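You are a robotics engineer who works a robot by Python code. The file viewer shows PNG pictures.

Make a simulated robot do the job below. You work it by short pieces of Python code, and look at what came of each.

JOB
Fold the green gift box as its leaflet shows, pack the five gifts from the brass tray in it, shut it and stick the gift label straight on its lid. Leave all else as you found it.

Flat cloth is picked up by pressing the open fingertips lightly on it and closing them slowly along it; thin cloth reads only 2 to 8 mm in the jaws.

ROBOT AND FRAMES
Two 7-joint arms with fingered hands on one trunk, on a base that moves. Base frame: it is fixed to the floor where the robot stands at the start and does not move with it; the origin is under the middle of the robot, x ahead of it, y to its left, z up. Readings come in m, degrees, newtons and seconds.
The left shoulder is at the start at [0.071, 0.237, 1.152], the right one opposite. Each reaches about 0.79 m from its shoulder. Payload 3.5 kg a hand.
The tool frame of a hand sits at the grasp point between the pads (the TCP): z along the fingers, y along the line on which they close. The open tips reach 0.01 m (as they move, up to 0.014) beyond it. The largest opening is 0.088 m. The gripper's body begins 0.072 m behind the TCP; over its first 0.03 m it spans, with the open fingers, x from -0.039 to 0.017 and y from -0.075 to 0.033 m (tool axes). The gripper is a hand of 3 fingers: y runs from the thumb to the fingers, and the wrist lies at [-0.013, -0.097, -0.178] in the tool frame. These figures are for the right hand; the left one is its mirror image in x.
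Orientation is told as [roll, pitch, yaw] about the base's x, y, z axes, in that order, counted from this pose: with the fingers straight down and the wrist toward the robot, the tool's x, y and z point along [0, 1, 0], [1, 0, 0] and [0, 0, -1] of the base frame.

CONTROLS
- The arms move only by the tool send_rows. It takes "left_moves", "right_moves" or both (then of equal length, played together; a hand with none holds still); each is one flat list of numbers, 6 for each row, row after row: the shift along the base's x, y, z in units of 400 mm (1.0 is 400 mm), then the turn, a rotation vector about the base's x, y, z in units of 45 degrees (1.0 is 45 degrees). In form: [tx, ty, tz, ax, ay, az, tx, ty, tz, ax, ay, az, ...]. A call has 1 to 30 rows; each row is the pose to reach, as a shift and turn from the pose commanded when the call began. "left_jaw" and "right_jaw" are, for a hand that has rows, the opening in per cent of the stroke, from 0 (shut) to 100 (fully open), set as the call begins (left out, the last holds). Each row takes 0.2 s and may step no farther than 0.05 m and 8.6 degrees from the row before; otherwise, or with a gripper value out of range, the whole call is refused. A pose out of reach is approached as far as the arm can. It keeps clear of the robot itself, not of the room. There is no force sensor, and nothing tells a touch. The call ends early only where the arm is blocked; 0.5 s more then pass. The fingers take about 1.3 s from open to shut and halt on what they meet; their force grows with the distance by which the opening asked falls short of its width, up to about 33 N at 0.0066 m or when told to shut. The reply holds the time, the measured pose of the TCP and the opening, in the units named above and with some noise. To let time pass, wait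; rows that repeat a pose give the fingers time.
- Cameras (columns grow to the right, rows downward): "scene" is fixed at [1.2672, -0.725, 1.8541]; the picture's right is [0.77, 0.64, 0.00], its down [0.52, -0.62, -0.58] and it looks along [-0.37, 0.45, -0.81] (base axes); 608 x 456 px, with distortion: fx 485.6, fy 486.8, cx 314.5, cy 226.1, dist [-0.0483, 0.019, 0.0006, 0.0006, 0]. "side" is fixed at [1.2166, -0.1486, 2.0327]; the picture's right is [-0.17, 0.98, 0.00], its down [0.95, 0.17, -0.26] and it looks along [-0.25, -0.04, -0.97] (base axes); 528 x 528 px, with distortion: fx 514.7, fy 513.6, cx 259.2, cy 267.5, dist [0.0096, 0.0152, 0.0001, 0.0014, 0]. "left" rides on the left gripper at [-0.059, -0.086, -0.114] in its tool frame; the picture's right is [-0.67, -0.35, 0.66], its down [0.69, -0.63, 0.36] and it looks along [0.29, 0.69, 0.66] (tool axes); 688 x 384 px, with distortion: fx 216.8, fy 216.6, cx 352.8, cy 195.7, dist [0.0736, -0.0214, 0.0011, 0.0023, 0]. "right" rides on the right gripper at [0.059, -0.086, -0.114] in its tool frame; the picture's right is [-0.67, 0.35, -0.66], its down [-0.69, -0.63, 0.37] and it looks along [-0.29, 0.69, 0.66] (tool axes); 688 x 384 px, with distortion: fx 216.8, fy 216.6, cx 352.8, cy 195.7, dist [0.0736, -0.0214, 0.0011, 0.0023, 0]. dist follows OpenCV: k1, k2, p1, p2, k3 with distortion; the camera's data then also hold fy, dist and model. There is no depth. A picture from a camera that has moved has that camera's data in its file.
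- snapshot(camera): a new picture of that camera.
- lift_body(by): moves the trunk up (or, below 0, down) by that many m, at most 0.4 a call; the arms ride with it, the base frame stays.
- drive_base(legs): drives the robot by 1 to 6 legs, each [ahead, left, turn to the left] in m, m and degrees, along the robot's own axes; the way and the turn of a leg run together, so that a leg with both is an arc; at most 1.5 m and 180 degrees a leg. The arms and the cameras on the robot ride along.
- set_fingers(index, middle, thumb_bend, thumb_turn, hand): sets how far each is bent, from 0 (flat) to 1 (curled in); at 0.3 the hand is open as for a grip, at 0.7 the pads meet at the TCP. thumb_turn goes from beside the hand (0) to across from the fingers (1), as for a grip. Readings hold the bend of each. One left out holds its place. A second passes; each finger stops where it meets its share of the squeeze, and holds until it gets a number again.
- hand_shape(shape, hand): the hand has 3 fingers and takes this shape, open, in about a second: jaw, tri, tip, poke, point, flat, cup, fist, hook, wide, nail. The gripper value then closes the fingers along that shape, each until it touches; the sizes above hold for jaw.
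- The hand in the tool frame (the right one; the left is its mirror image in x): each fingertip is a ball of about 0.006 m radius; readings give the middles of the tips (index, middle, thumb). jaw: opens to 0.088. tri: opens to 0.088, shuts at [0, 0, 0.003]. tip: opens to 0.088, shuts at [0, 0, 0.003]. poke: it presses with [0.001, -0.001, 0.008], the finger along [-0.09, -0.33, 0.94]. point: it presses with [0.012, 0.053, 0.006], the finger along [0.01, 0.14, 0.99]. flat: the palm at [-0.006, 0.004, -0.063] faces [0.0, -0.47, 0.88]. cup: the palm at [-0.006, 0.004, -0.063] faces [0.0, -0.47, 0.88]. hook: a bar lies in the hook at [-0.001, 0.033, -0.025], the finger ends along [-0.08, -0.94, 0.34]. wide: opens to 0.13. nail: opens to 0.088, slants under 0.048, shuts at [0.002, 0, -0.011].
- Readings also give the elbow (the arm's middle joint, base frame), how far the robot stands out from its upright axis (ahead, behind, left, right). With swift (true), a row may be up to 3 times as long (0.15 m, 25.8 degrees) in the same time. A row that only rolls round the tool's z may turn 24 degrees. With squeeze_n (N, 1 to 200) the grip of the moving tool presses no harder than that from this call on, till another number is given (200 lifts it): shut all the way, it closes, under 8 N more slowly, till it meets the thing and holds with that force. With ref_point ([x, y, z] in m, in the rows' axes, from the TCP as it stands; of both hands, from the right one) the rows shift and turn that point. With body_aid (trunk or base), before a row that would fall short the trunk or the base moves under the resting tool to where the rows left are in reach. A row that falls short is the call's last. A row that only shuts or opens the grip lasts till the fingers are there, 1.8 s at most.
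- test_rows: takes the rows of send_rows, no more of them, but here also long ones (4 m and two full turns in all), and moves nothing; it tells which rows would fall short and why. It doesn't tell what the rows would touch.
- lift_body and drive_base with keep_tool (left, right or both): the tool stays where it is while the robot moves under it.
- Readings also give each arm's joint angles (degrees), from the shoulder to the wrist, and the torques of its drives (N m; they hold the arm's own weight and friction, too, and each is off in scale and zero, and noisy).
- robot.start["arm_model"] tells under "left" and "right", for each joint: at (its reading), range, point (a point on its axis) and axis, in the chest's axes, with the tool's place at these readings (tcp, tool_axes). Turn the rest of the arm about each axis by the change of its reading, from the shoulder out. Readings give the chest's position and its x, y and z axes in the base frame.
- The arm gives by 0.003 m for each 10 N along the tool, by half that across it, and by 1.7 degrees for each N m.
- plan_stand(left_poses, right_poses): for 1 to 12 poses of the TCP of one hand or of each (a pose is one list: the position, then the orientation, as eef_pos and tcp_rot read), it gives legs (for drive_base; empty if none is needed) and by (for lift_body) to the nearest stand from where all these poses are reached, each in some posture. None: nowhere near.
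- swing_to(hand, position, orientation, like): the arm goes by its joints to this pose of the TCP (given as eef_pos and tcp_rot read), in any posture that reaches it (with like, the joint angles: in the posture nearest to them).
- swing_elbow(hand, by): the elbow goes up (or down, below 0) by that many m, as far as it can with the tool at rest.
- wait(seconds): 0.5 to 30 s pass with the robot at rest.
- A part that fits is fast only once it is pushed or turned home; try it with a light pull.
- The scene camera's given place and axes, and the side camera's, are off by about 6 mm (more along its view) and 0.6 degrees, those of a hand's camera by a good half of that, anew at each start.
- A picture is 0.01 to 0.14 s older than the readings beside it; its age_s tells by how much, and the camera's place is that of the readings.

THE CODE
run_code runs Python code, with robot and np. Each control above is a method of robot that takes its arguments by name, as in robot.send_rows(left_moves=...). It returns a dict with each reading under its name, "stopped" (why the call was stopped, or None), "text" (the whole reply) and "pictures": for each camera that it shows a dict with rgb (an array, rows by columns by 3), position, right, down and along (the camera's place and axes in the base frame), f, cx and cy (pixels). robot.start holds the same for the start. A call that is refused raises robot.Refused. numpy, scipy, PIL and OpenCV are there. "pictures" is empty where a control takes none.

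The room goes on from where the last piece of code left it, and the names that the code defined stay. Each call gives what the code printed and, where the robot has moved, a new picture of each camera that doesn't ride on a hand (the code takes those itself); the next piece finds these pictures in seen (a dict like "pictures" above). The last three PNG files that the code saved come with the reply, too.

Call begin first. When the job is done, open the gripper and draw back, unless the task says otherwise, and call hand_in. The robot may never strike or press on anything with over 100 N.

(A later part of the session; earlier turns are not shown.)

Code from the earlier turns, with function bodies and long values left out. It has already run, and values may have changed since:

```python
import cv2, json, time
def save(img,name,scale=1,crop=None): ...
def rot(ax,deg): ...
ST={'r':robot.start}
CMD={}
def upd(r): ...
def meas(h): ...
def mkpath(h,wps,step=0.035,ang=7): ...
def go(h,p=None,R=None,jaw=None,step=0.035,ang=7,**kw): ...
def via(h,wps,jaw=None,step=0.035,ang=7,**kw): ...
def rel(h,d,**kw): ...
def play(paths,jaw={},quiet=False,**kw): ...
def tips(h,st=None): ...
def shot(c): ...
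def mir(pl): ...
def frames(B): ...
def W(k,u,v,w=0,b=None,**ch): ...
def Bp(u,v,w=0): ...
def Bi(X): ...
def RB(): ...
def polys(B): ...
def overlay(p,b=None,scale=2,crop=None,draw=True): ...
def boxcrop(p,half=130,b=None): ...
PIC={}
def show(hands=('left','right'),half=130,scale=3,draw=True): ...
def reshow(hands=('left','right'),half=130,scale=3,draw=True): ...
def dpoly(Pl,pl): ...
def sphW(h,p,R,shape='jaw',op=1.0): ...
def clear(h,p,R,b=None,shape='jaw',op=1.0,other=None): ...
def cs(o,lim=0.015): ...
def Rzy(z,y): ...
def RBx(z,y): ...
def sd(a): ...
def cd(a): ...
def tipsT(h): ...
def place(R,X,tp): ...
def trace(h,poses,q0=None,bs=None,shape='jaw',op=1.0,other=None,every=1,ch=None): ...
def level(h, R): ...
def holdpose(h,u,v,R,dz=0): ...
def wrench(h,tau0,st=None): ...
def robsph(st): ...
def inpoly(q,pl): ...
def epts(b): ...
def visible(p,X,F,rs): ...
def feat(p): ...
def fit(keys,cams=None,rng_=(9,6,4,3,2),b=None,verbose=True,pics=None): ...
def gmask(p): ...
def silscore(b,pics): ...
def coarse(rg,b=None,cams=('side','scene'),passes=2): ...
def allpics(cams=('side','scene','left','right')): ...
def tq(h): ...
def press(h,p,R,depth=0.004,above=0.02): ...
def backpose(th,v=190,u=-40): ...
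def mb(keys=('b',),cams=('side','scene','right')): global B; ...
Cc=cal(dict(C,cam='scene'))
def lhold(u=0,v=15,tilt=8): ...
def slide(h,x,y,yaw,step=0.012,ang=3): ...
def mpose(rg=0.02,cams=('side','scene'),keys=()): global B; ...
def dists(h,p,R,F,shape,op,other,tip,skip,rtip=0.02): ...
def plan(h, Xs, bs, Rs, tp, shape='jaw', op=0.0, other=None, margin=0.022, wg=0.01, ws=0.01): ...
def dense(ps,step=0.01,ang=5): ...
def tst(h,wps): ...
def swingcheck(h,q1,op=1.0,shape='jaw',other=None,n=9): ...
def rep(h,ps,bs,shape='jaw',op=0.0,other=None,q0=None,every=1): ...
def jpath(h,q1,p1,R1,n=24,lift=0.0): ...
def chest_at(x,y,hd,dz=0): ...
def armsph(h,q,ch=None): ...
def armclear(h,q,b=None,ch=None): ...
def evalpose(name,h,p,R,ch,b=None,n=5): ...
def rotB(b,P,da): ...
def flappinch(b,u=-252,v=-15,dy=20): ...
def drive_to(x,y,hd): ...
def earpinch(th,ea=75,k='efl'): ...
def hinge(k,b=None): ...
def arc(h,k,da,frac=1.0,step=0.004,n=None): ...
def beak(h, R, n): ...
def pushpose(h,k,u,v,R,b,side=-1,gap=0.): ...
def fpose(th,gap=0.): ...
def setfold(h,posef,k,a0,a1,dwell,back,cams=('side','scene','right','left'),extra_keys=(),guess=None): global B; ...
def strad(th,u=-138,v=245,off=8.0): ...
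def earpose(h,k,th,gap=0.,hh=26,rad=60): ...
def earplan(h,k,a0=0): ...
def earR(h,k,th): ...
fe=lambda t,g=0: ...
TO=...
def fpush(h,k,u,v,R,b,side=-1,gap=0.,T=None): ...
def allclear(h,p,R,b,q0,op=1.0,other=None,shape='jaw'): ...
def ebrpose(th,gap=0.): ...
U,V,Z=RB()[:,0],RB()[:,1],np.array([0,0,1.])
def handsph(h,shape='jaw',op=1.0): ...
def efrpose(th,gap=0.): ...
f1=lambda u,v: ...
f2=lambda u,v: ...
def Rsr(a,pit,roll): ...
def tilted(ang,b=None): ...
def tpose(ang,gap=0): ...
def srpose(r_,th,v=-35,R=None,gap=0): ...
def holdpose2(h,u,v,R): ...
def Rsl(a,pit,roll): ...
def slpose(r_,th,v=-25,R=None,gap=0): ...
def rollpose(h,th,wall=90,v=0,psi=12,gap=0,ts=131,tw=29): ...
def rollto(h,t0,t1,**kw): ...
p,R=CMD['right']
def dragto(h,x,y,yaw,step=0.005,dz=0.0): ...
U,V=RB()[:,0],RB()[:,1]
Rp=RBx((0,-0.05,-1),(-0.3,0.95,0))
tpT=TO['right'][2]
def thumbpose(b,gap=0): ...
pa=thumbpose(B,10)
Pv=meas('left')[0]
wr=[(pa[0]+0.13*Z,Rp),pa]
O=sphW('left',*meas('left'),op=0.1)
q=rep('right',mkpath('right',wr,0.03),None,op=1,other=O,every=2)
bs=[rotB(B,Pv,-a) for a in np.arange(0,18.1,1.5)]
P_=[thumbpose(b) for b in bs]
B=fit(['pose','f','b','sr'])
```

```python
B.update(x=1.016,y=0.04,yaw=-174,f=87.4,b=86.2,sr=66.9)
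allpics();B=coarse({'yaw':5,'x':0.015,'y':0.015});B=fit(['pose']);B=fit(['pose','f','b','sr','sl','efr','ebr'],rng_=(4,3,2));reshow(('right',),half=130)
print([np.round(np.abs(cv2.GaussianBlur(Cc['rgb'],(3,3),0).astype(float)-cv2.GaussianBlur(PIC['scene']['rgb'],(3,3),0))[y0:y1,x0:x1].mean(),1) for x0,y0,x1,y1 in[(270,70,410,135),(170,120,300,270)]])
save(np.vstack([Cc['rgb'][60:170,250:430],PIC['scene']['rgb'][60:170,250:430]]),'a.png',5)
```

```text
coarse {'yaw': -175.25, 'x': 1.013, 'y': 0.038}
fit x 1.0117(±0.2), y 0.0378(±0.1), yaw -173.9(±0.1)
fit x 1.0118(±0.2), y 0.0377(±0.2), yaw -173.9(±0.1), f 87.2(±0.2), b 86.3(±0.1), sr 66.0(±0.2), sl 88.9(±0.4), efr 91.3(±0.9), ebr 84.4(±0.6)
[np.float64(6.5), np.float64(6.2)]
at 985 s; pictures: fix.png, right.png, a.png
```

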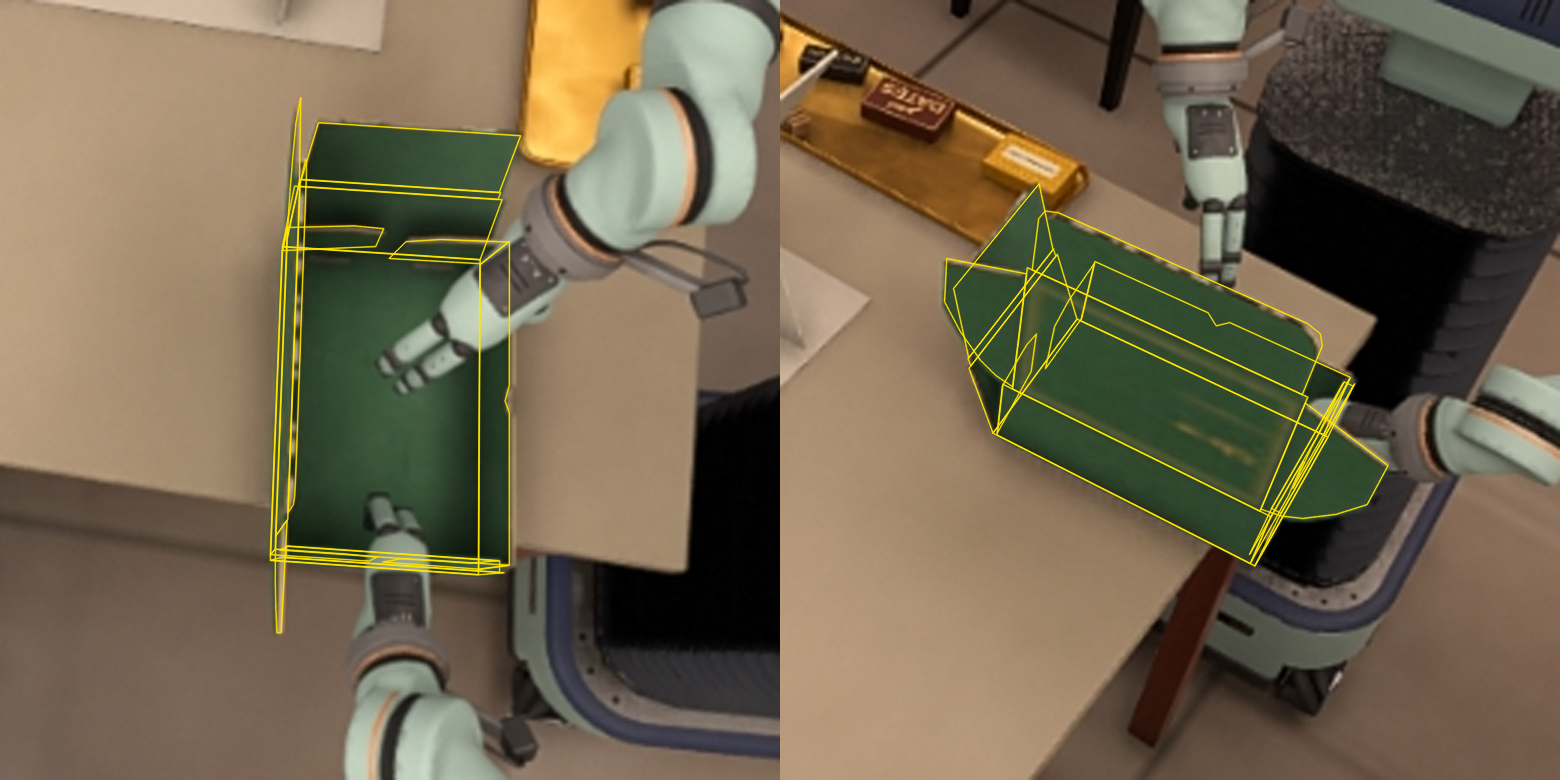

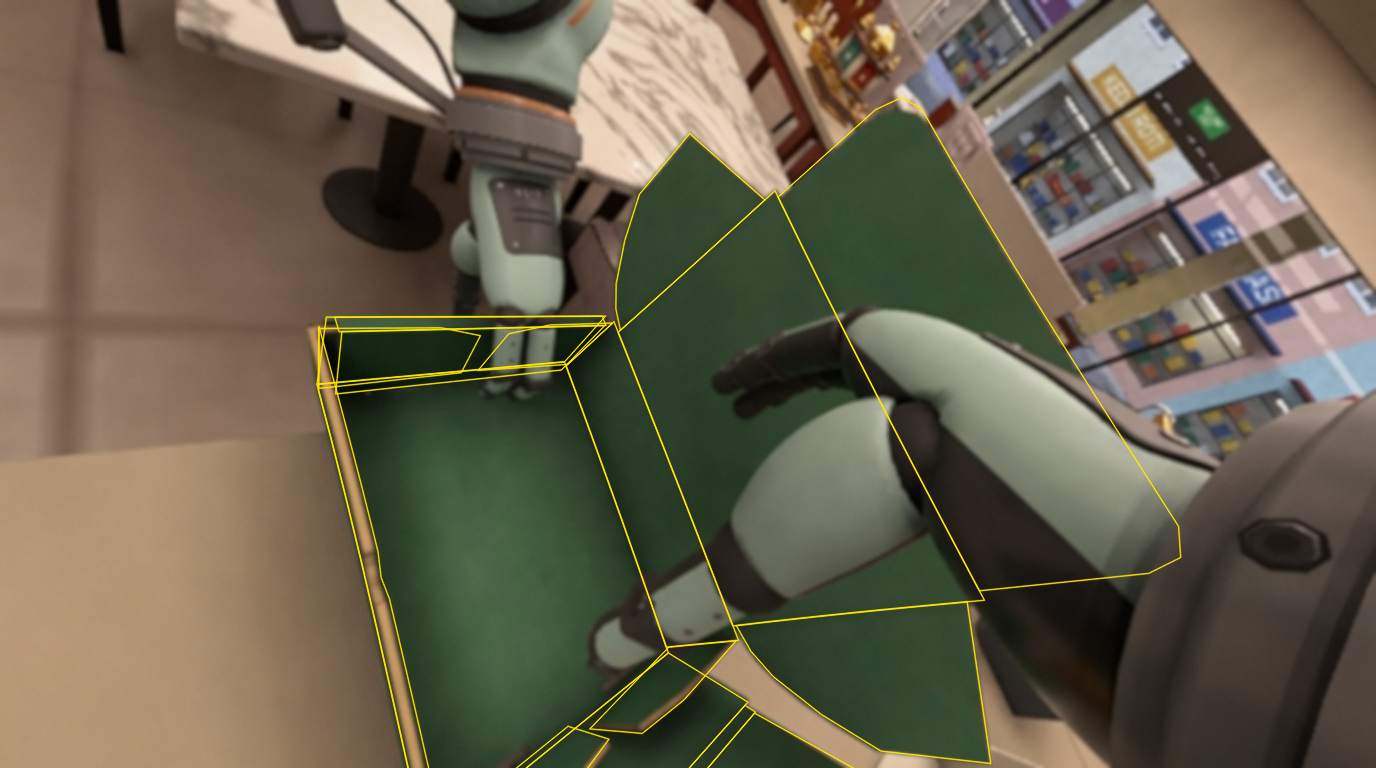

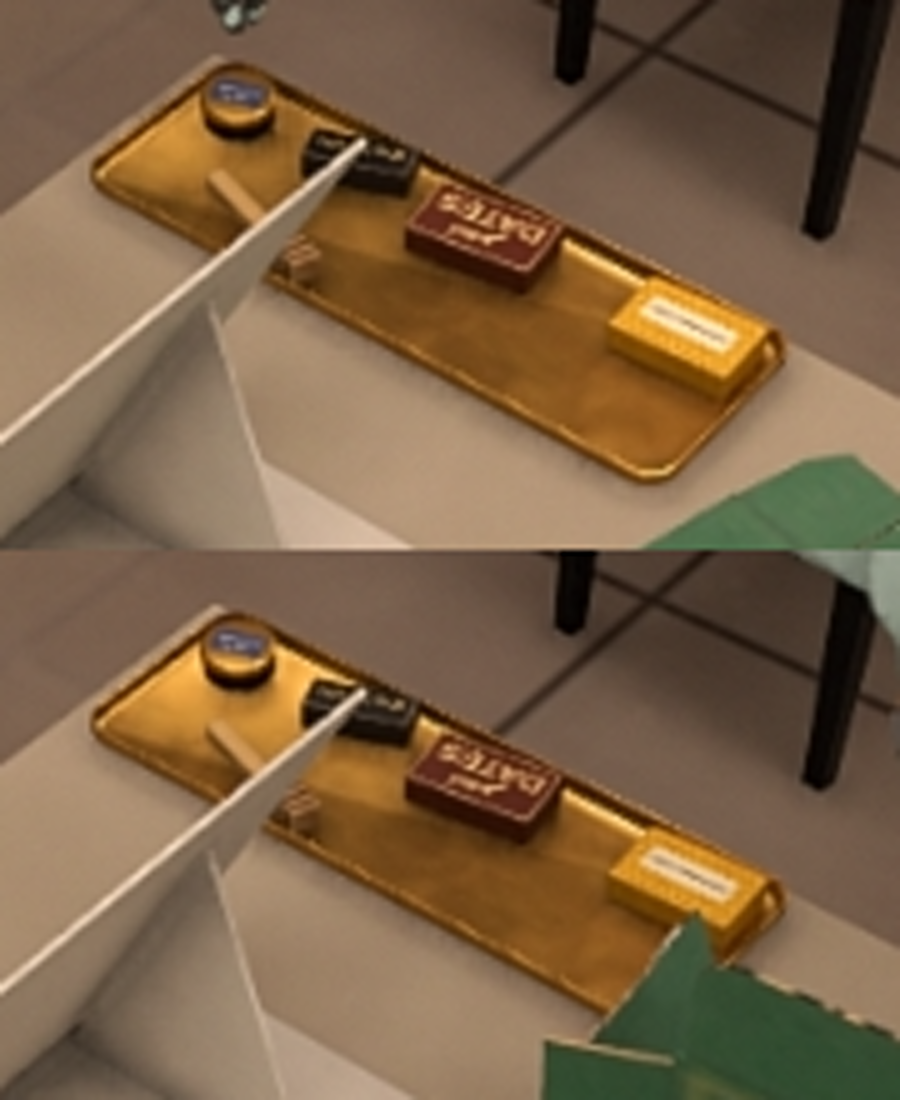

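```python
U,V=RB()[:,0],RB()[:,1]
Rp=RBx((0,-0.05,-1),(-0.42,0.9,0))
def thumbpose(b,gap=0): return W('base',75,-78+6.5+gap,21,b=b)-Rp@tpT-[0,0,0.004],Rp
pa=thumbpose(B,10);Pv=Bp(-95,0,0)
wr=[(pa[0]+0.13*Z,Rp),pa];O=sphW('left',*meas('left'),op=0.5)
q=rep('right',mkpath('right',wr,0.03),None,op=1,other=O,every=3)
bs=[rotB(B,Pv,-a) for a in np.arange(0,10.1,1.0)];P_=[thumbpose(b) for b in bs]
rep('right',P_,bs,op=1,other=O,q0=q,every=5)
via('right',wr,step=0.025);play({'right':dense([CMD['right']]+P_,0.004)[1:]},quiet=True)
B=bs[-1];rel('right',0.008*V,quiet=True);mpose(0.012);reshow((),half=130)
```

```text
0 z [-0.03 -0.02 -1.  ] y [-0.52  0.86  0.  ] [ 88  58 -63 110  95 -78  65]  elb [0.64 0.22 1.18] {} {}
3 z [ 0.   -0.05 -1.  ] y [-0.42  0.9  -0.05] [ 80  58 -63 111  87 -79  70]  elb [0.63 0.22 1.14] {} {}
6 z [ 0.   -0.05 -1.  ] y [-0.42  0.9  -0.05] [ 68  53 -63 109  74 -75  68]  elb [0.63 0.23 1.08] {} {}
7 z [ 0.   -0.05 -1.  ] y [-0.42  0.9  -0.05] [ 65  51 -62 107  70 -74  67]  elb [0.64 0.23 1.06] {'base': 3, 'table': 7} {'Air': 30}
0 z [ 0.   -0.05 -1.  ] y [-0.42  0.9  -0.05] [ 63  51 -61 109  69 -75  69]  elb [0.63 0.24 1.06] {'base': 3, 'f': 0, 'table': 7} {'Air': 34}
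5 z [ 0.   -0.05 -1.  ] y [-0.42  0.9  -0.05] [ 60  50 -58 112  68 -80  71]  elb [0.63 0.24 1.04] {'base': 3, 'f': 0, 'table': 7} {'Air': 25}
10 z [ 0.   -0.05 -1.  ] y [-0.42  0.9  -0.05] [ 58  48 -56 115  68 -84  73]  elb [0.64 0.25 1.03] {'base': 3, 'f': 0, 'table': 7} {'Air': 15}
right [0.9565 0.0482 0.8719] [1.1, 3.0, -58.3] w 0.0804 err [-0.1  0.1  3.7] 0.7 q [ 72  54 -70 108  71 -68  69]
coarse {'x': 1.018, 'y': 0.06, 'yaw': -183.572}
fit x 1.0151(±0.2), y 0.0580(±0.2), yaw -181.2(±0.1)
at 993 s; pictures: scene, side, fix.png
```

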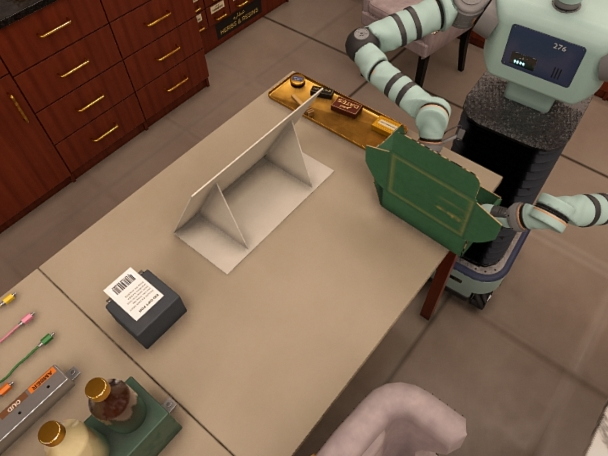

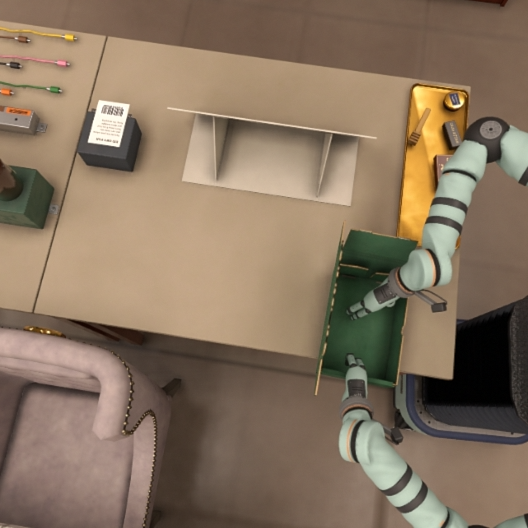

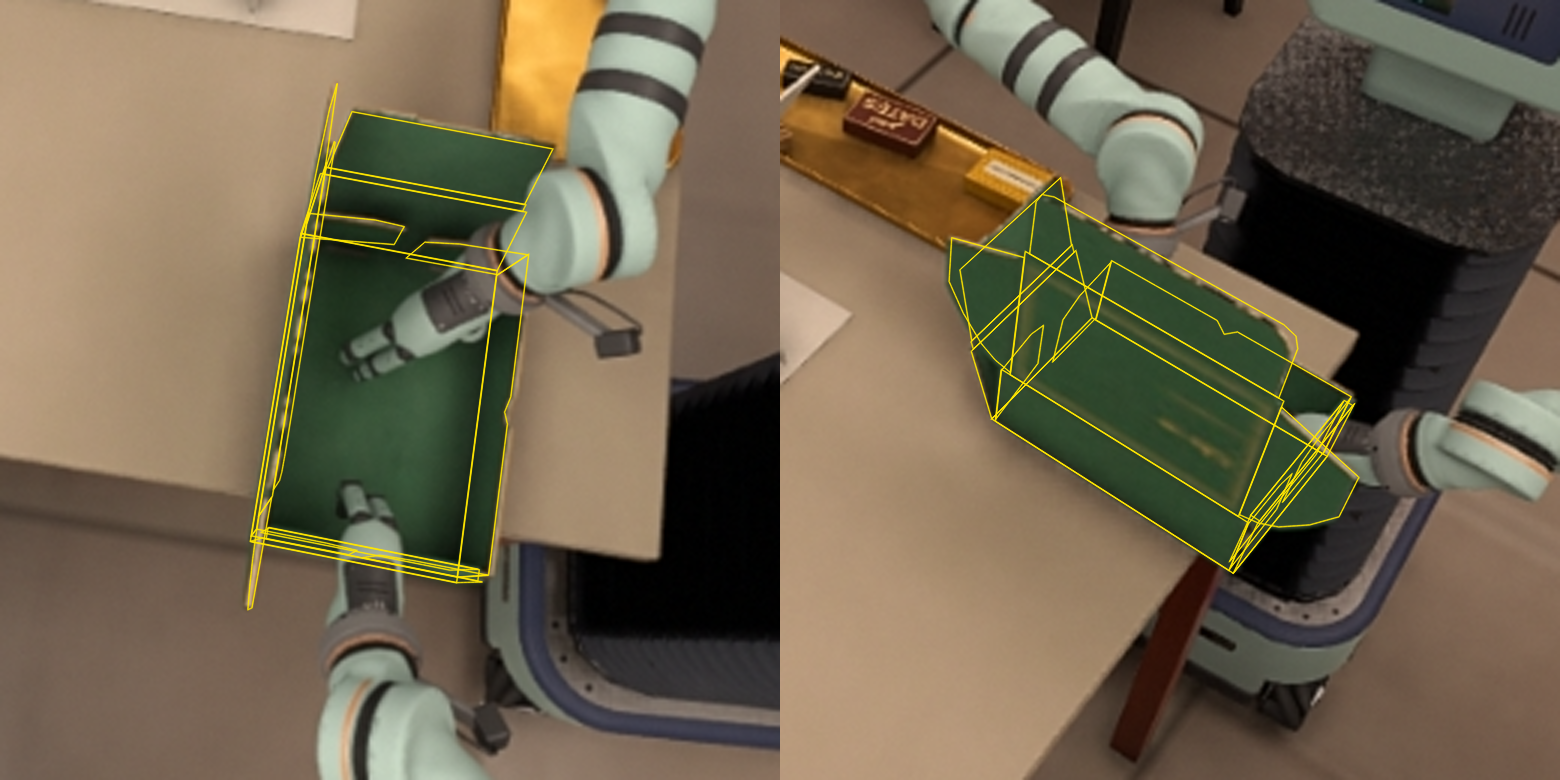

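```python
U,V=RB()[:,0],RB()[:,1]
p,R=CMD['right'];pa=rollpose('right',0,66,gap=12,psi=24)
Rm=RBx((-0.15,0.05,-1),(-0.7,0.7,0))
wr=[(p+0.06*Z-0.005*U,R),(p+0.165*Z-0.005*U,R),(Bp(170,0,190),Rm),(Bp(243,-5,175),Rm),(pa[0]+0.022*U+0.03*Z,pa[1]),pa[:2]]
q=rep('right',mkpath('right',wr,0.03),None,op=1,every=2);tst('right',wr)
pl_,Rl=holdpose2('left',-28,-2,RBx((0.05,0,-1),(0.55,0.83,0)))
p,R=CMD['left'];wl=[(p+0.085*Z,R),(pl_+0.125*Z,Rl),(pl_+0.03*Z,Rl)]
q=rep('left',mkpath('left',wl,0.03),None,op=1,every=2);tst('left',wl)
```

```text
0 z [ 0.01 -0.05 -1.  ] y [-0.53  0.84 -0.05] [ 71  54 -69 115  71 -76  78]  elb [0.63 0.22 1.1 ] {'f': 9} {'Air': 38}
2 z [ 0.01 -0.05 -1.  ] y [-0.53  0.84 -0.05] [ 74  54 -65 116  78 -81  78]  elb [0.64 0.22 1.11] {} {}
4 z [ 0.01 -0.05 -1.  ] y [-0.53  0.84 -0.05] [ 79  56 -61 117  87 -86  79]  elb [0.64 0.22 1.14] {} {}
6 z [ 0.01 -0.05 -1.  ] y [-0.53  0.84 -0.05] [ 86  58 -59 116  96 -90  79]  elb [0.64 0.22 1.17] {} {}
8 z [-0.05 -0.01 -1.  ] y [-0.6   0.8   0.03] [ 76  68 -51 119  96 -80  63]  elb [0.59 0.25 1.16] {} {}
10 z [-0.12  0.03 -0.99] y [-0.67  0.74  0.1 ] [ 66  77 -42 119 101 -69  43]  elb [0.55 0.3  1.16] {} {}
12 z [-0.15  0.05 -0.99] y [-0.69  0.71  0.14] [ 55  84 -35 116 109 -62  26]  elb [0.52 0.34 1.16] {} {}
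14 z [-0.15  0.05 -0.99] y [-0.69  0.71  0.14] [ 44  90 -27 114 116 -58  13]  elb [0.5  0.37 1.16] {} {}
16 z [-0.29  0.14 -0.95] y [-0.75  0.58  0.32] [ 26  84 -14 111 124 -51 -12]  elb [0.5  0.39 1.12] {} {}
18 z [-0.44  0.21 -0.87] y [-0.77  0.42  0.48] [ 18  67  -2 104 131 -61 -31]  elb [0.52 0.4  1.03] {} {}
20 z [-0.51  0.23 -0.83] y [-0.76  0.34  0.56] [ 17  55   3 100 131 -69 -37]  elb [0.55 0.4  0.98] {} {}
21 z [-0.51  0.23 -0.83] y [-0.76  0.34  0.56] [ 17  51   2 100 127 -70 -37]  elb [0.56 0.4  0.96] {} {}
every row is in reach
0 z [ 0.15  0.03 -0.99] y [0.97 0.17 0.16] [ 59  39 -38  85 116 -83 -21]  elb [1.41 0.29 1.02] {} {}
2 z [ 0.15  0.03 -0.99] y [0.97 0.17 0.16] [ 64  42 -36  87 121 -87 -15]  elb [1.41 0.28 1.05] {} {}
4 z [ 0.12  0.03 -0.99] y [0.91 0.39 0.12] [ 66  42 -41  95 107 -79   4]  elb [1.41 0.28 1.06] {} {}
6 z [ 0.09  0.02 -1.  ] y [0.8  0.59 0.08] [ 70  42 -47 100  95 -77  28]  elb [1.4  0.27 1.07] {} {}
8 z [ 0.06  0.01 -1.  ] y [0.64 0.76 0.04] [ 75  40 -53 103  86 -81  52]  elb [1.39 0.25 1.09] {} {}
10 z [ 0.05 -0.   -1.  ] y [0.55 0.83 0.02] [ 76  37 -56 103  80 -83  63]  elb [1.37 0.25 1.08] {} {}
12 z [ 0.05 -0.   -1.  ] y [0.55 0.83 0.02] [ 70  35 -58 101  73 -79  61]  elb [1.37 0.26 1.05] {} {}
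13 z [ 0.05 -0.   -1.  ] y [0.55 0.83 0.02] [ 67  34 -58 100  69 -77  59]  elb [1.37 0.26 1.04] {} {}
every row is in reach
at 993 s; pictures: scene, side
```

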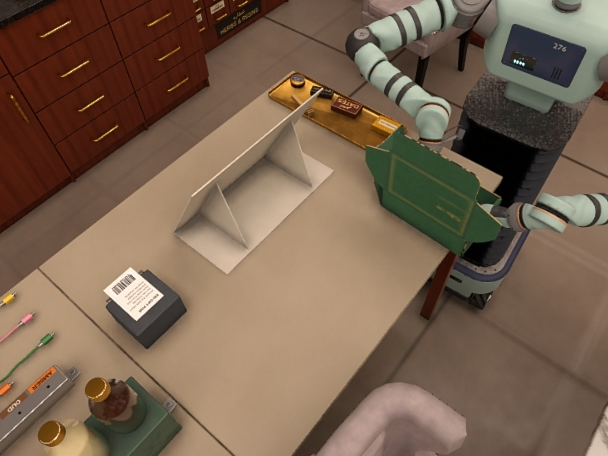

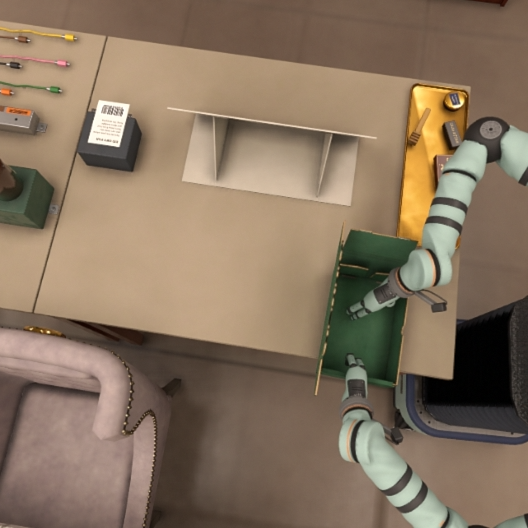

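```python
_rp=rollpose
def rollpose(h,th,*a,**k):
    if h=='right': k.setdefault('psi',24)
    p,R,op=_rp(h,th,*a,**k)
    return p-(np.array([-0.001,0,0.004]) if h=='right' else 0),R,op
via('right',wr[:4],step=0.03,quiet=True)
via('left',wl[:1],step=0.02,quiet=True);via('left',wl[1:],jaw=100,step=0.025,quiet=True)
tauL=press('left',pl_,Rl,0.007,0.03)
allpics(('side','scene'));B=fit(['pose','sr'],rng_=(4,3,2))
pa=rollpose('right',0,B['sr'],gap=12)
via('right',[(pa[0]+0.022*U+0.03*Z,pa[1]),pa[:2]],step=0.02)
show(half=130)
```

```text
press left [ -3.5  -4.2 -15.1] [0.8597 0.8587 0.8574]
fit x 1.0151(±0.2), y 0.0581(±0.2), yaw -181.2(±0.1), sr 65.8(±0.3)
right [0.7823 0.0589 0.9343] [-0.2, -33.7, -25.0] w 0.0853 err [-1.3 -1.3  3.4] 0.4 q [ 21  70 -17 100 145 -49 -56]
at 1008 s; pictures: scene, side, fix.png, left.png, right.png
```

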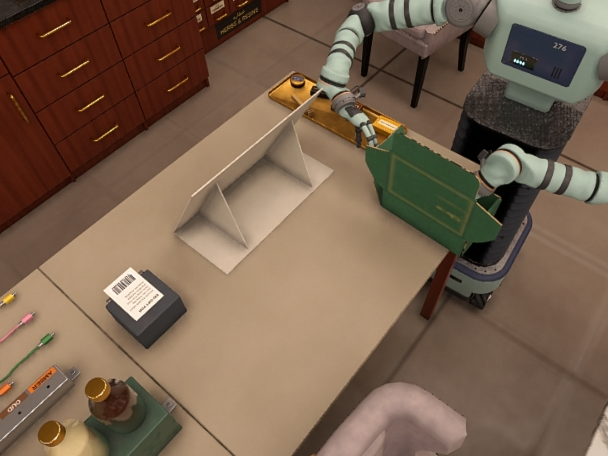

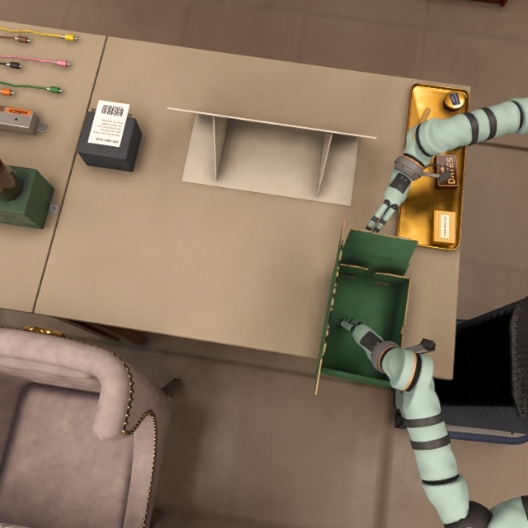

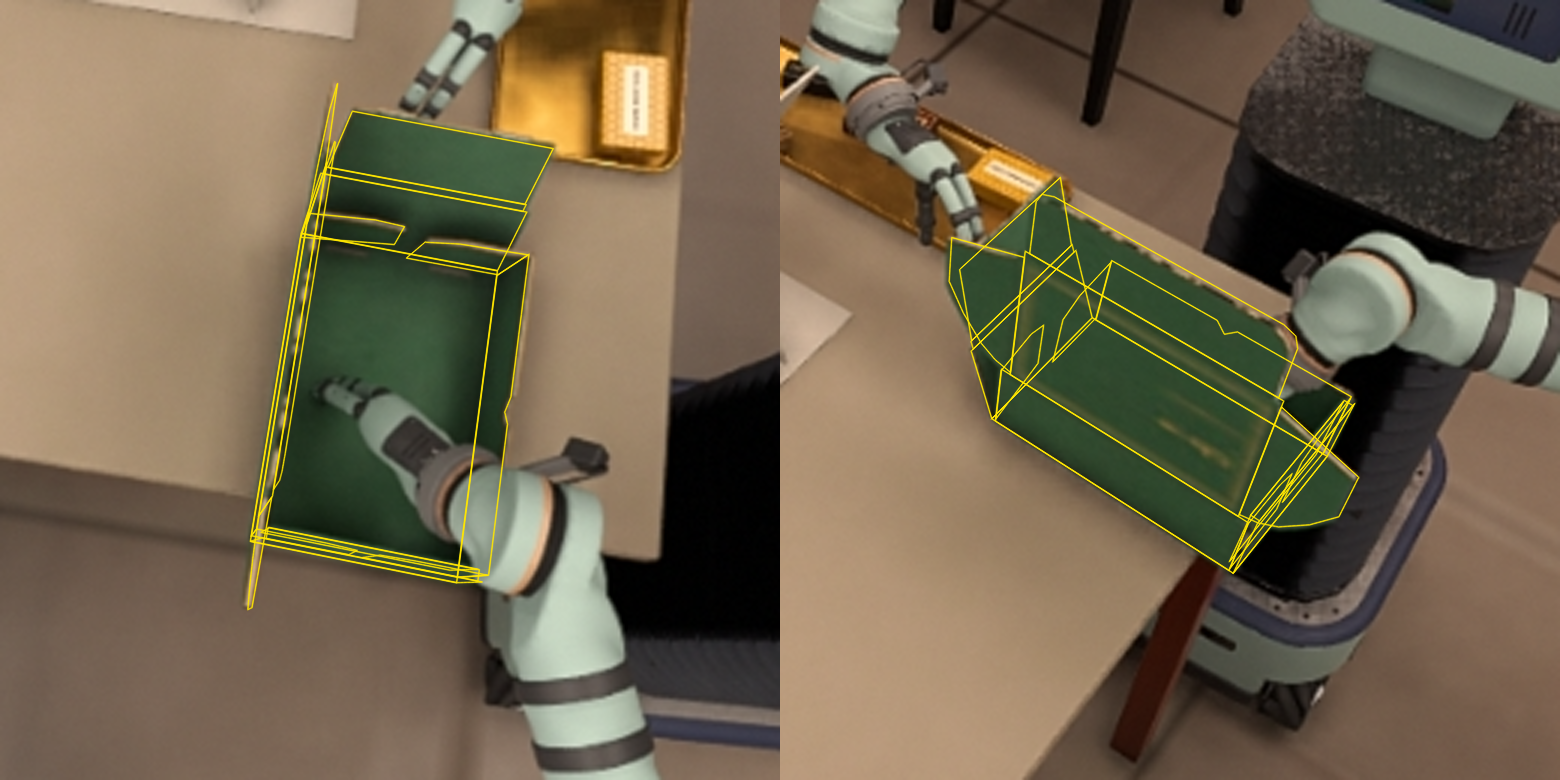

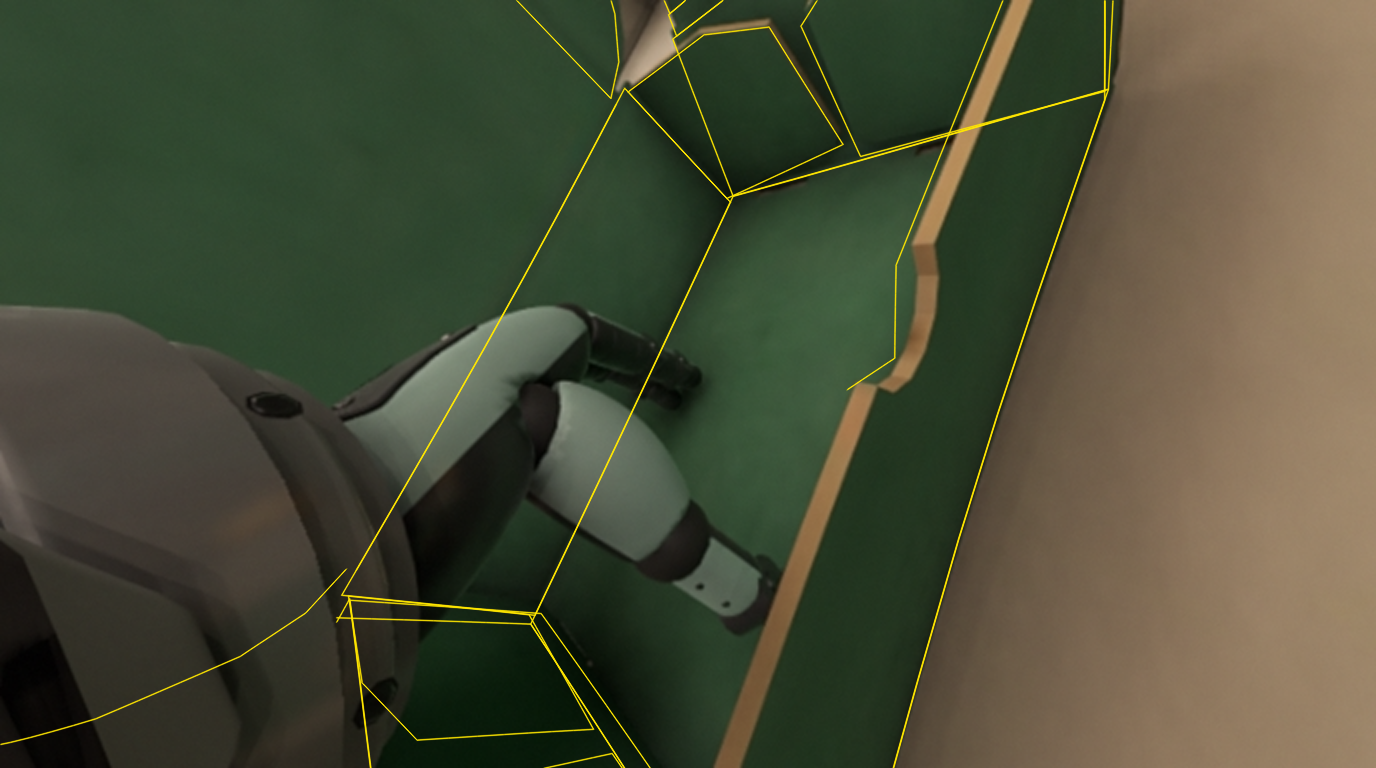

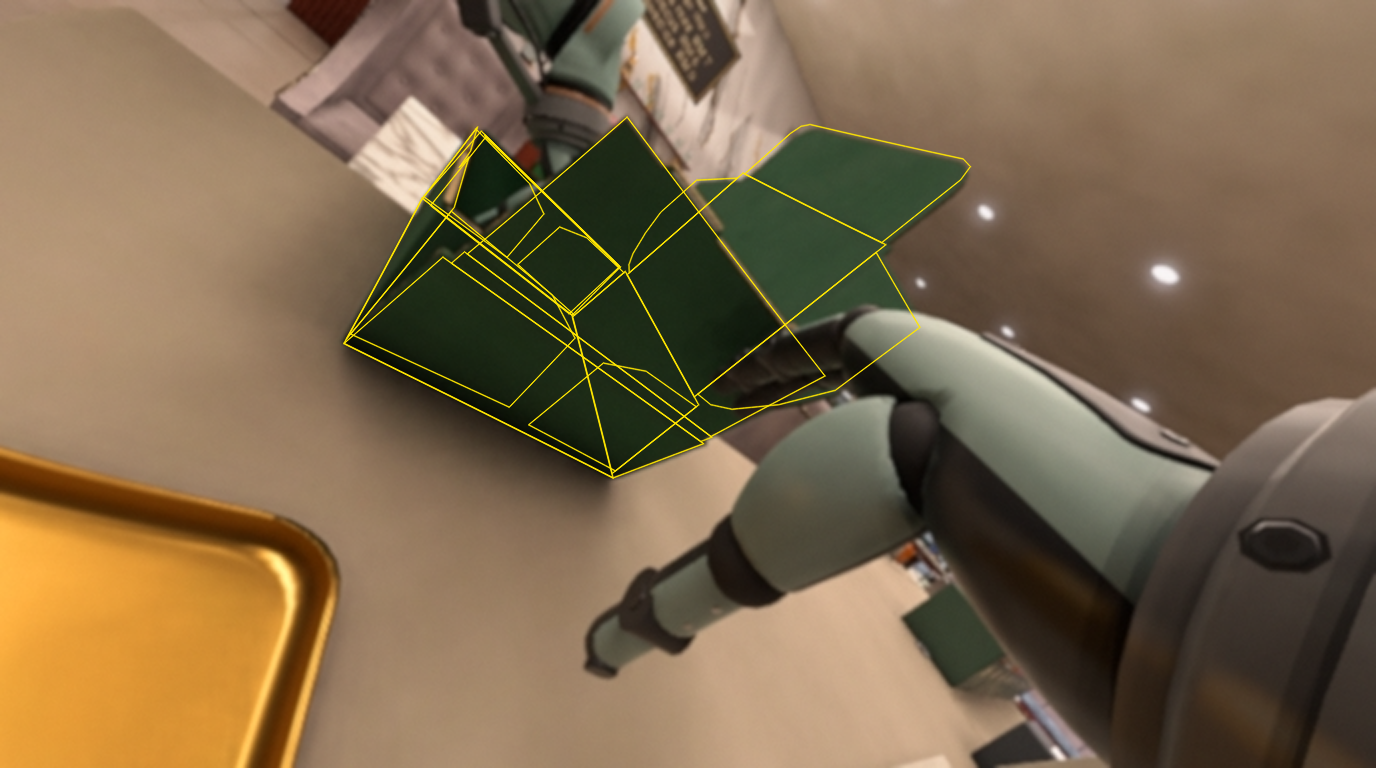

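```python
def rollpose(h,th,*a,**k):
    if h=='right': k.setdefault('psi',np.interp(th,[90,170],[24,10]))
    p,R,op=_rp(h,th,*a,**k)
    return p-(np.array([-0.001,-0.001,0.004]) if h=='right' else 0),R,op
P_=[rollpose('right',0,w)[:2] for w in (66,71,76,81,86,90)]+[rollpose('right',t)[:2] for t in range(5,91,5)]
r=play({'right':dense([CMD['right']]+P_,0.005)[1:]})
print(cs(armclear('right',ST['r']['right_joint angles']),0.04))
for a in (90,97,105,112): rollto('right',a,{90:97,97:105,105:112,112:120}[a])
print(np.round([Bi(t) for t in tips('right')]))
allpics();B.update(sr=90,pr=65,ir=50,ebr=89);B=fit(['pose','sr','ir','f','b'],rng_=(6,4,3,2));reshow(('left','right'),half=120,scale=4,draw=False);print(np.round(wrench('left',tauL),1))
```

```text
right [0.9142 0.0566 0.9118] [-0.4, -38.6, -24.8] w 0.0855 err [-2.1 -0.8  6.7] 0.5 q [ 30  57 -30 106 118 -31 -45]
{}
[[ 66.   7.  60.]
 [ 68.  21.  62.]
 [129.  -9.  32.]]
fit x 1.0148(±0.2), y 0.0578(±0.2), yaw -181.3(±0.1), sr 92.3(±0.4), ir 47.3(±1.0), f 87.9(±0.3), b 85.5(±0.1)
[ -2.8  -3.4 -16.7]
at 1028 s; pictures: scene, side, fix.png, left.png, right.png
```

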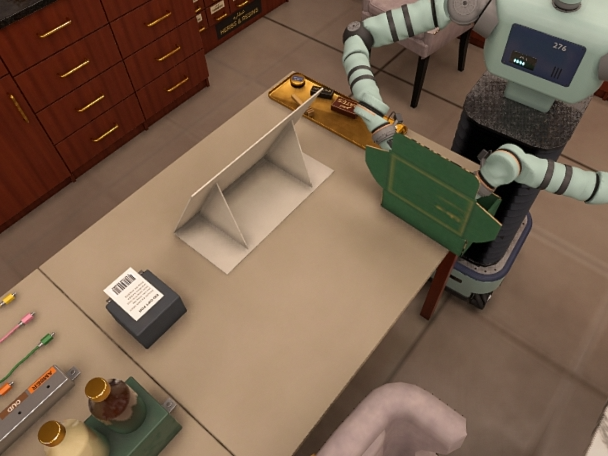

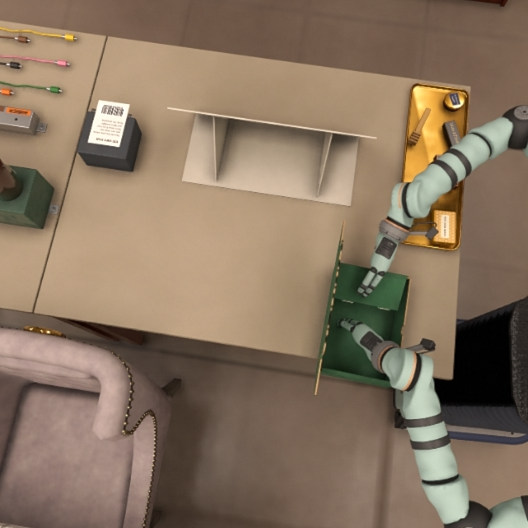

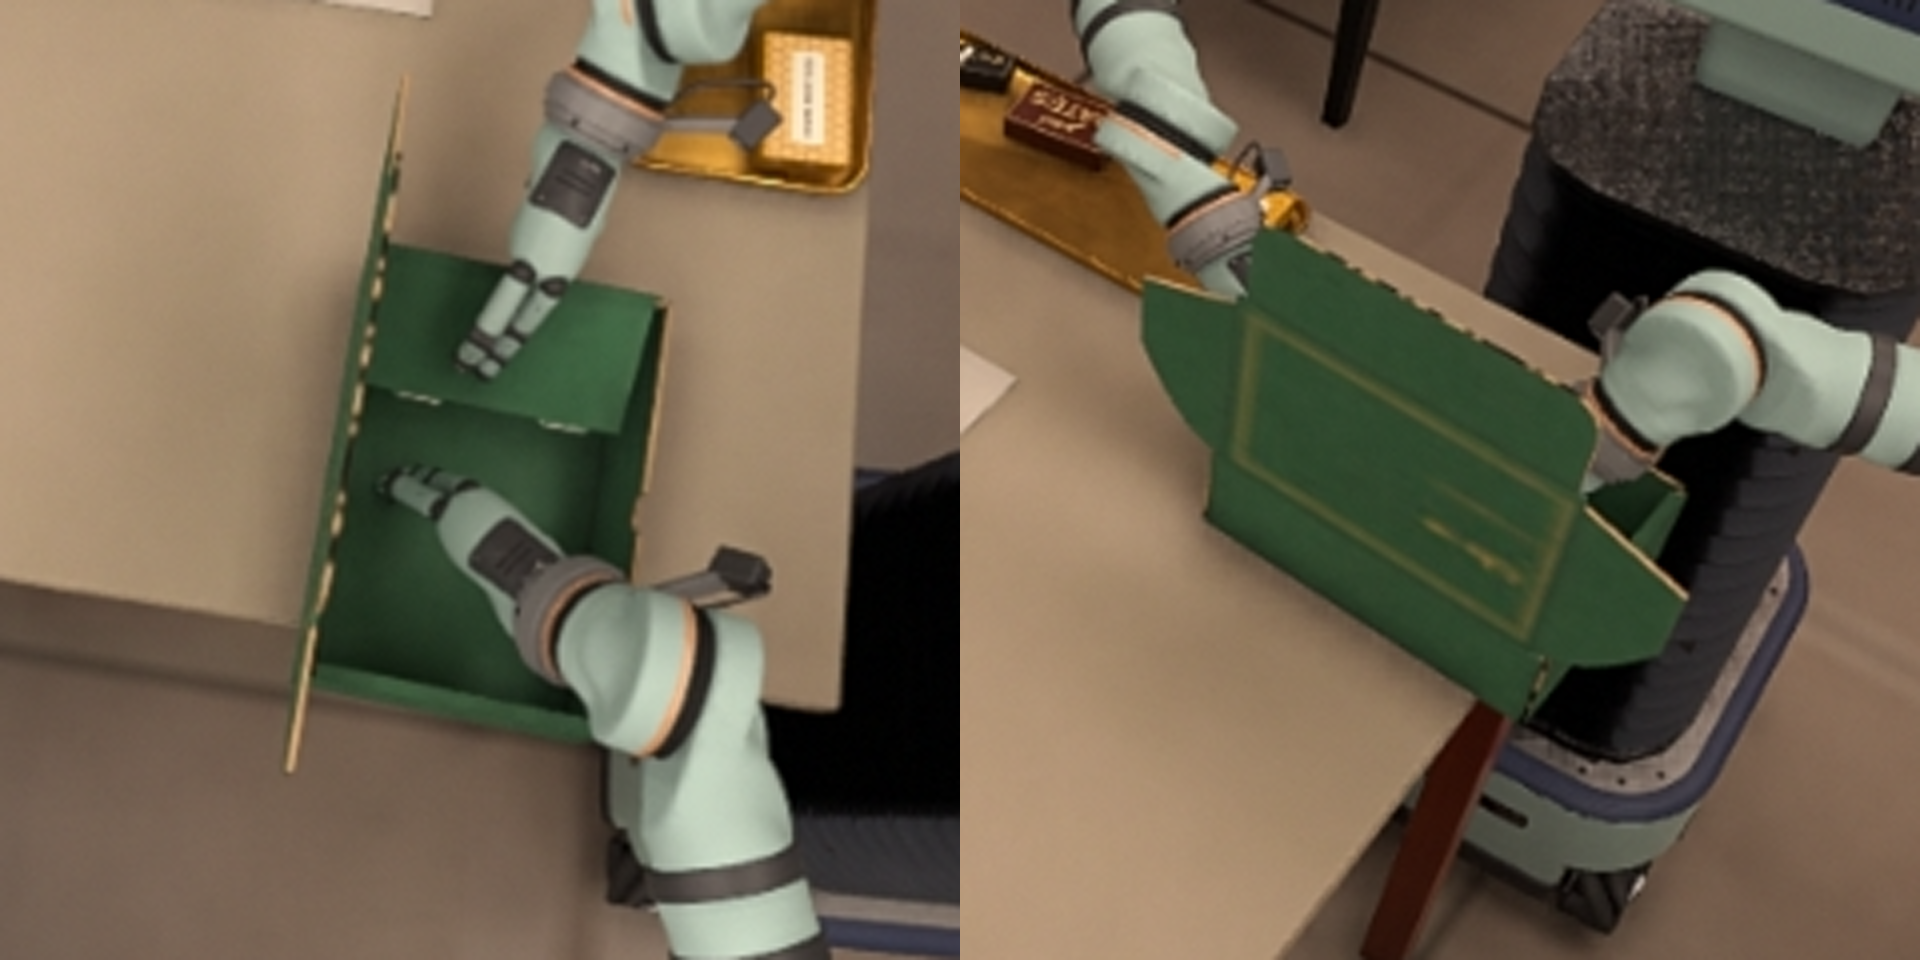

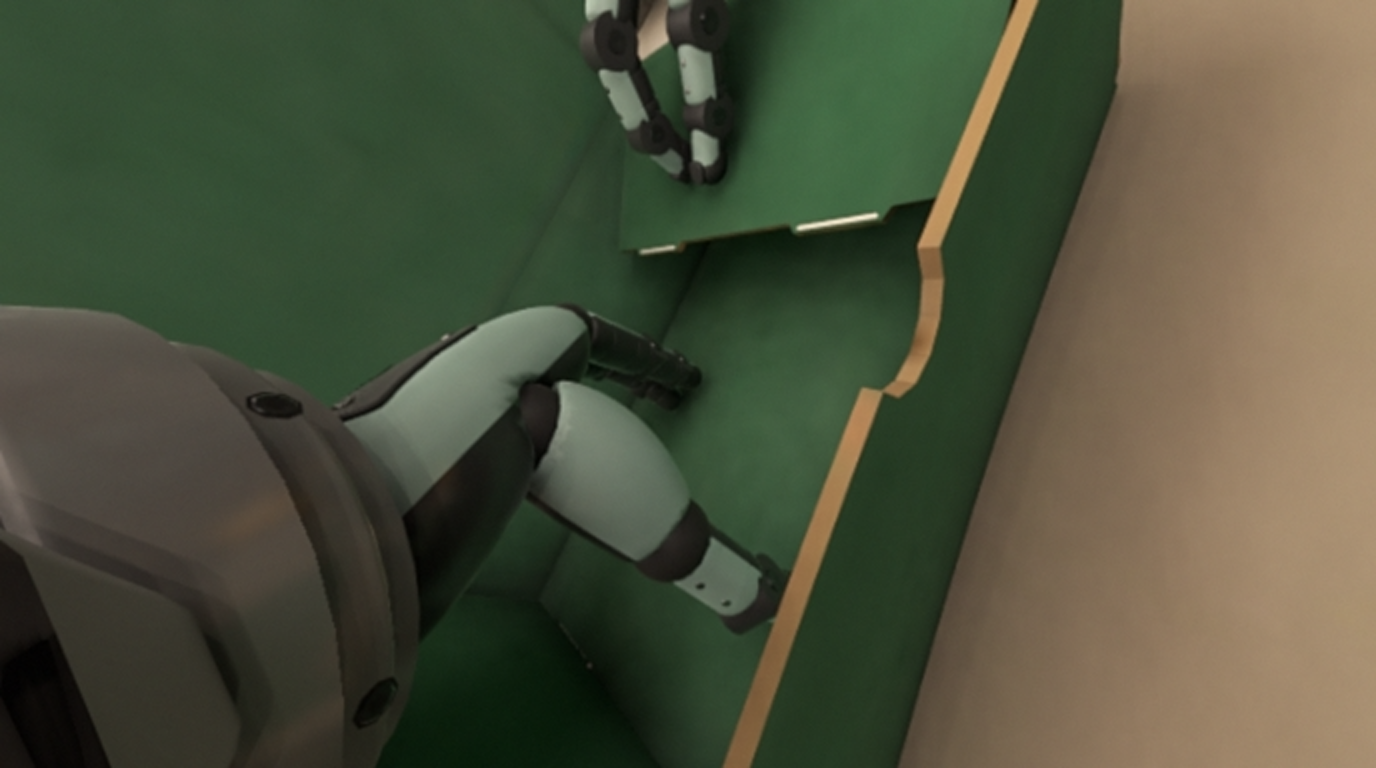

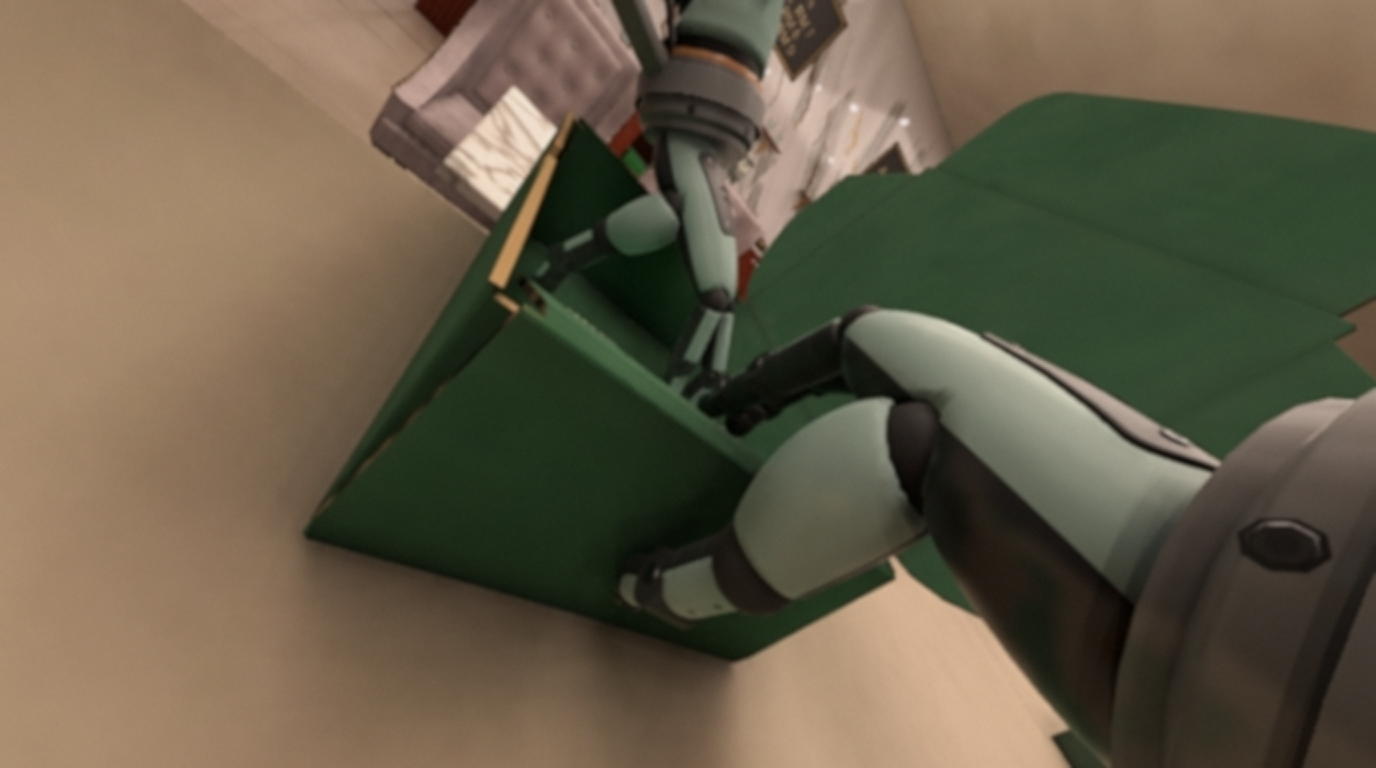

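```python
for a in (120,128,136,144,152): rollto('right',a,a+8)
for a in (160,167,174): rollto('right',a,min(180,a+7))
print(np.round([Bi(t) for t in tips('right')]),ST['r']['right_width'])
PIC['left']=shot('left');a1=PIC['left']['rgb'][40:160,270:530].copy()
go('right',jaw=0,quiet=True,squeeze_n=40);upd(robot.wait(seconds=1.5))
print(np.round([Bi(t) for t in tips('right')]),ST['r']['right_width'],np.round(wrench('left',tauL),1))
allpics();save(np.vstack([a1,PIC['left']['rgb'][40:160,270:530]]),'a.png',5);save(PIC['right']['rgb'],'b.png',2)
B.update(sr=90,pr=90,ir=90,ebr=90,efr=90);B=fit(['pose','sr','f','b'],rng_=(4,3,2));reshow((),half=120,scale=4,draw=False)
```

```text
[[101.  -5.  35.]
 [101.  10.  36.]
 [128.  -3.  33.]] 0.0208
[[102.  -5.  37.]
 [102.  11.  35.]
 [127.  -2.  34.]] 0.0167 [ -1.2  -1.3 -15.3]
fit x 1.0151(±0.2), y 0.0581(±0.2), yaw -181.5(±0.1), sr 89.5(±0.6), f 88.4(±0.3), b 85.5(±0.1)
at 1041 s; pictures: scene, side, a.png, b.png, fix.png
```

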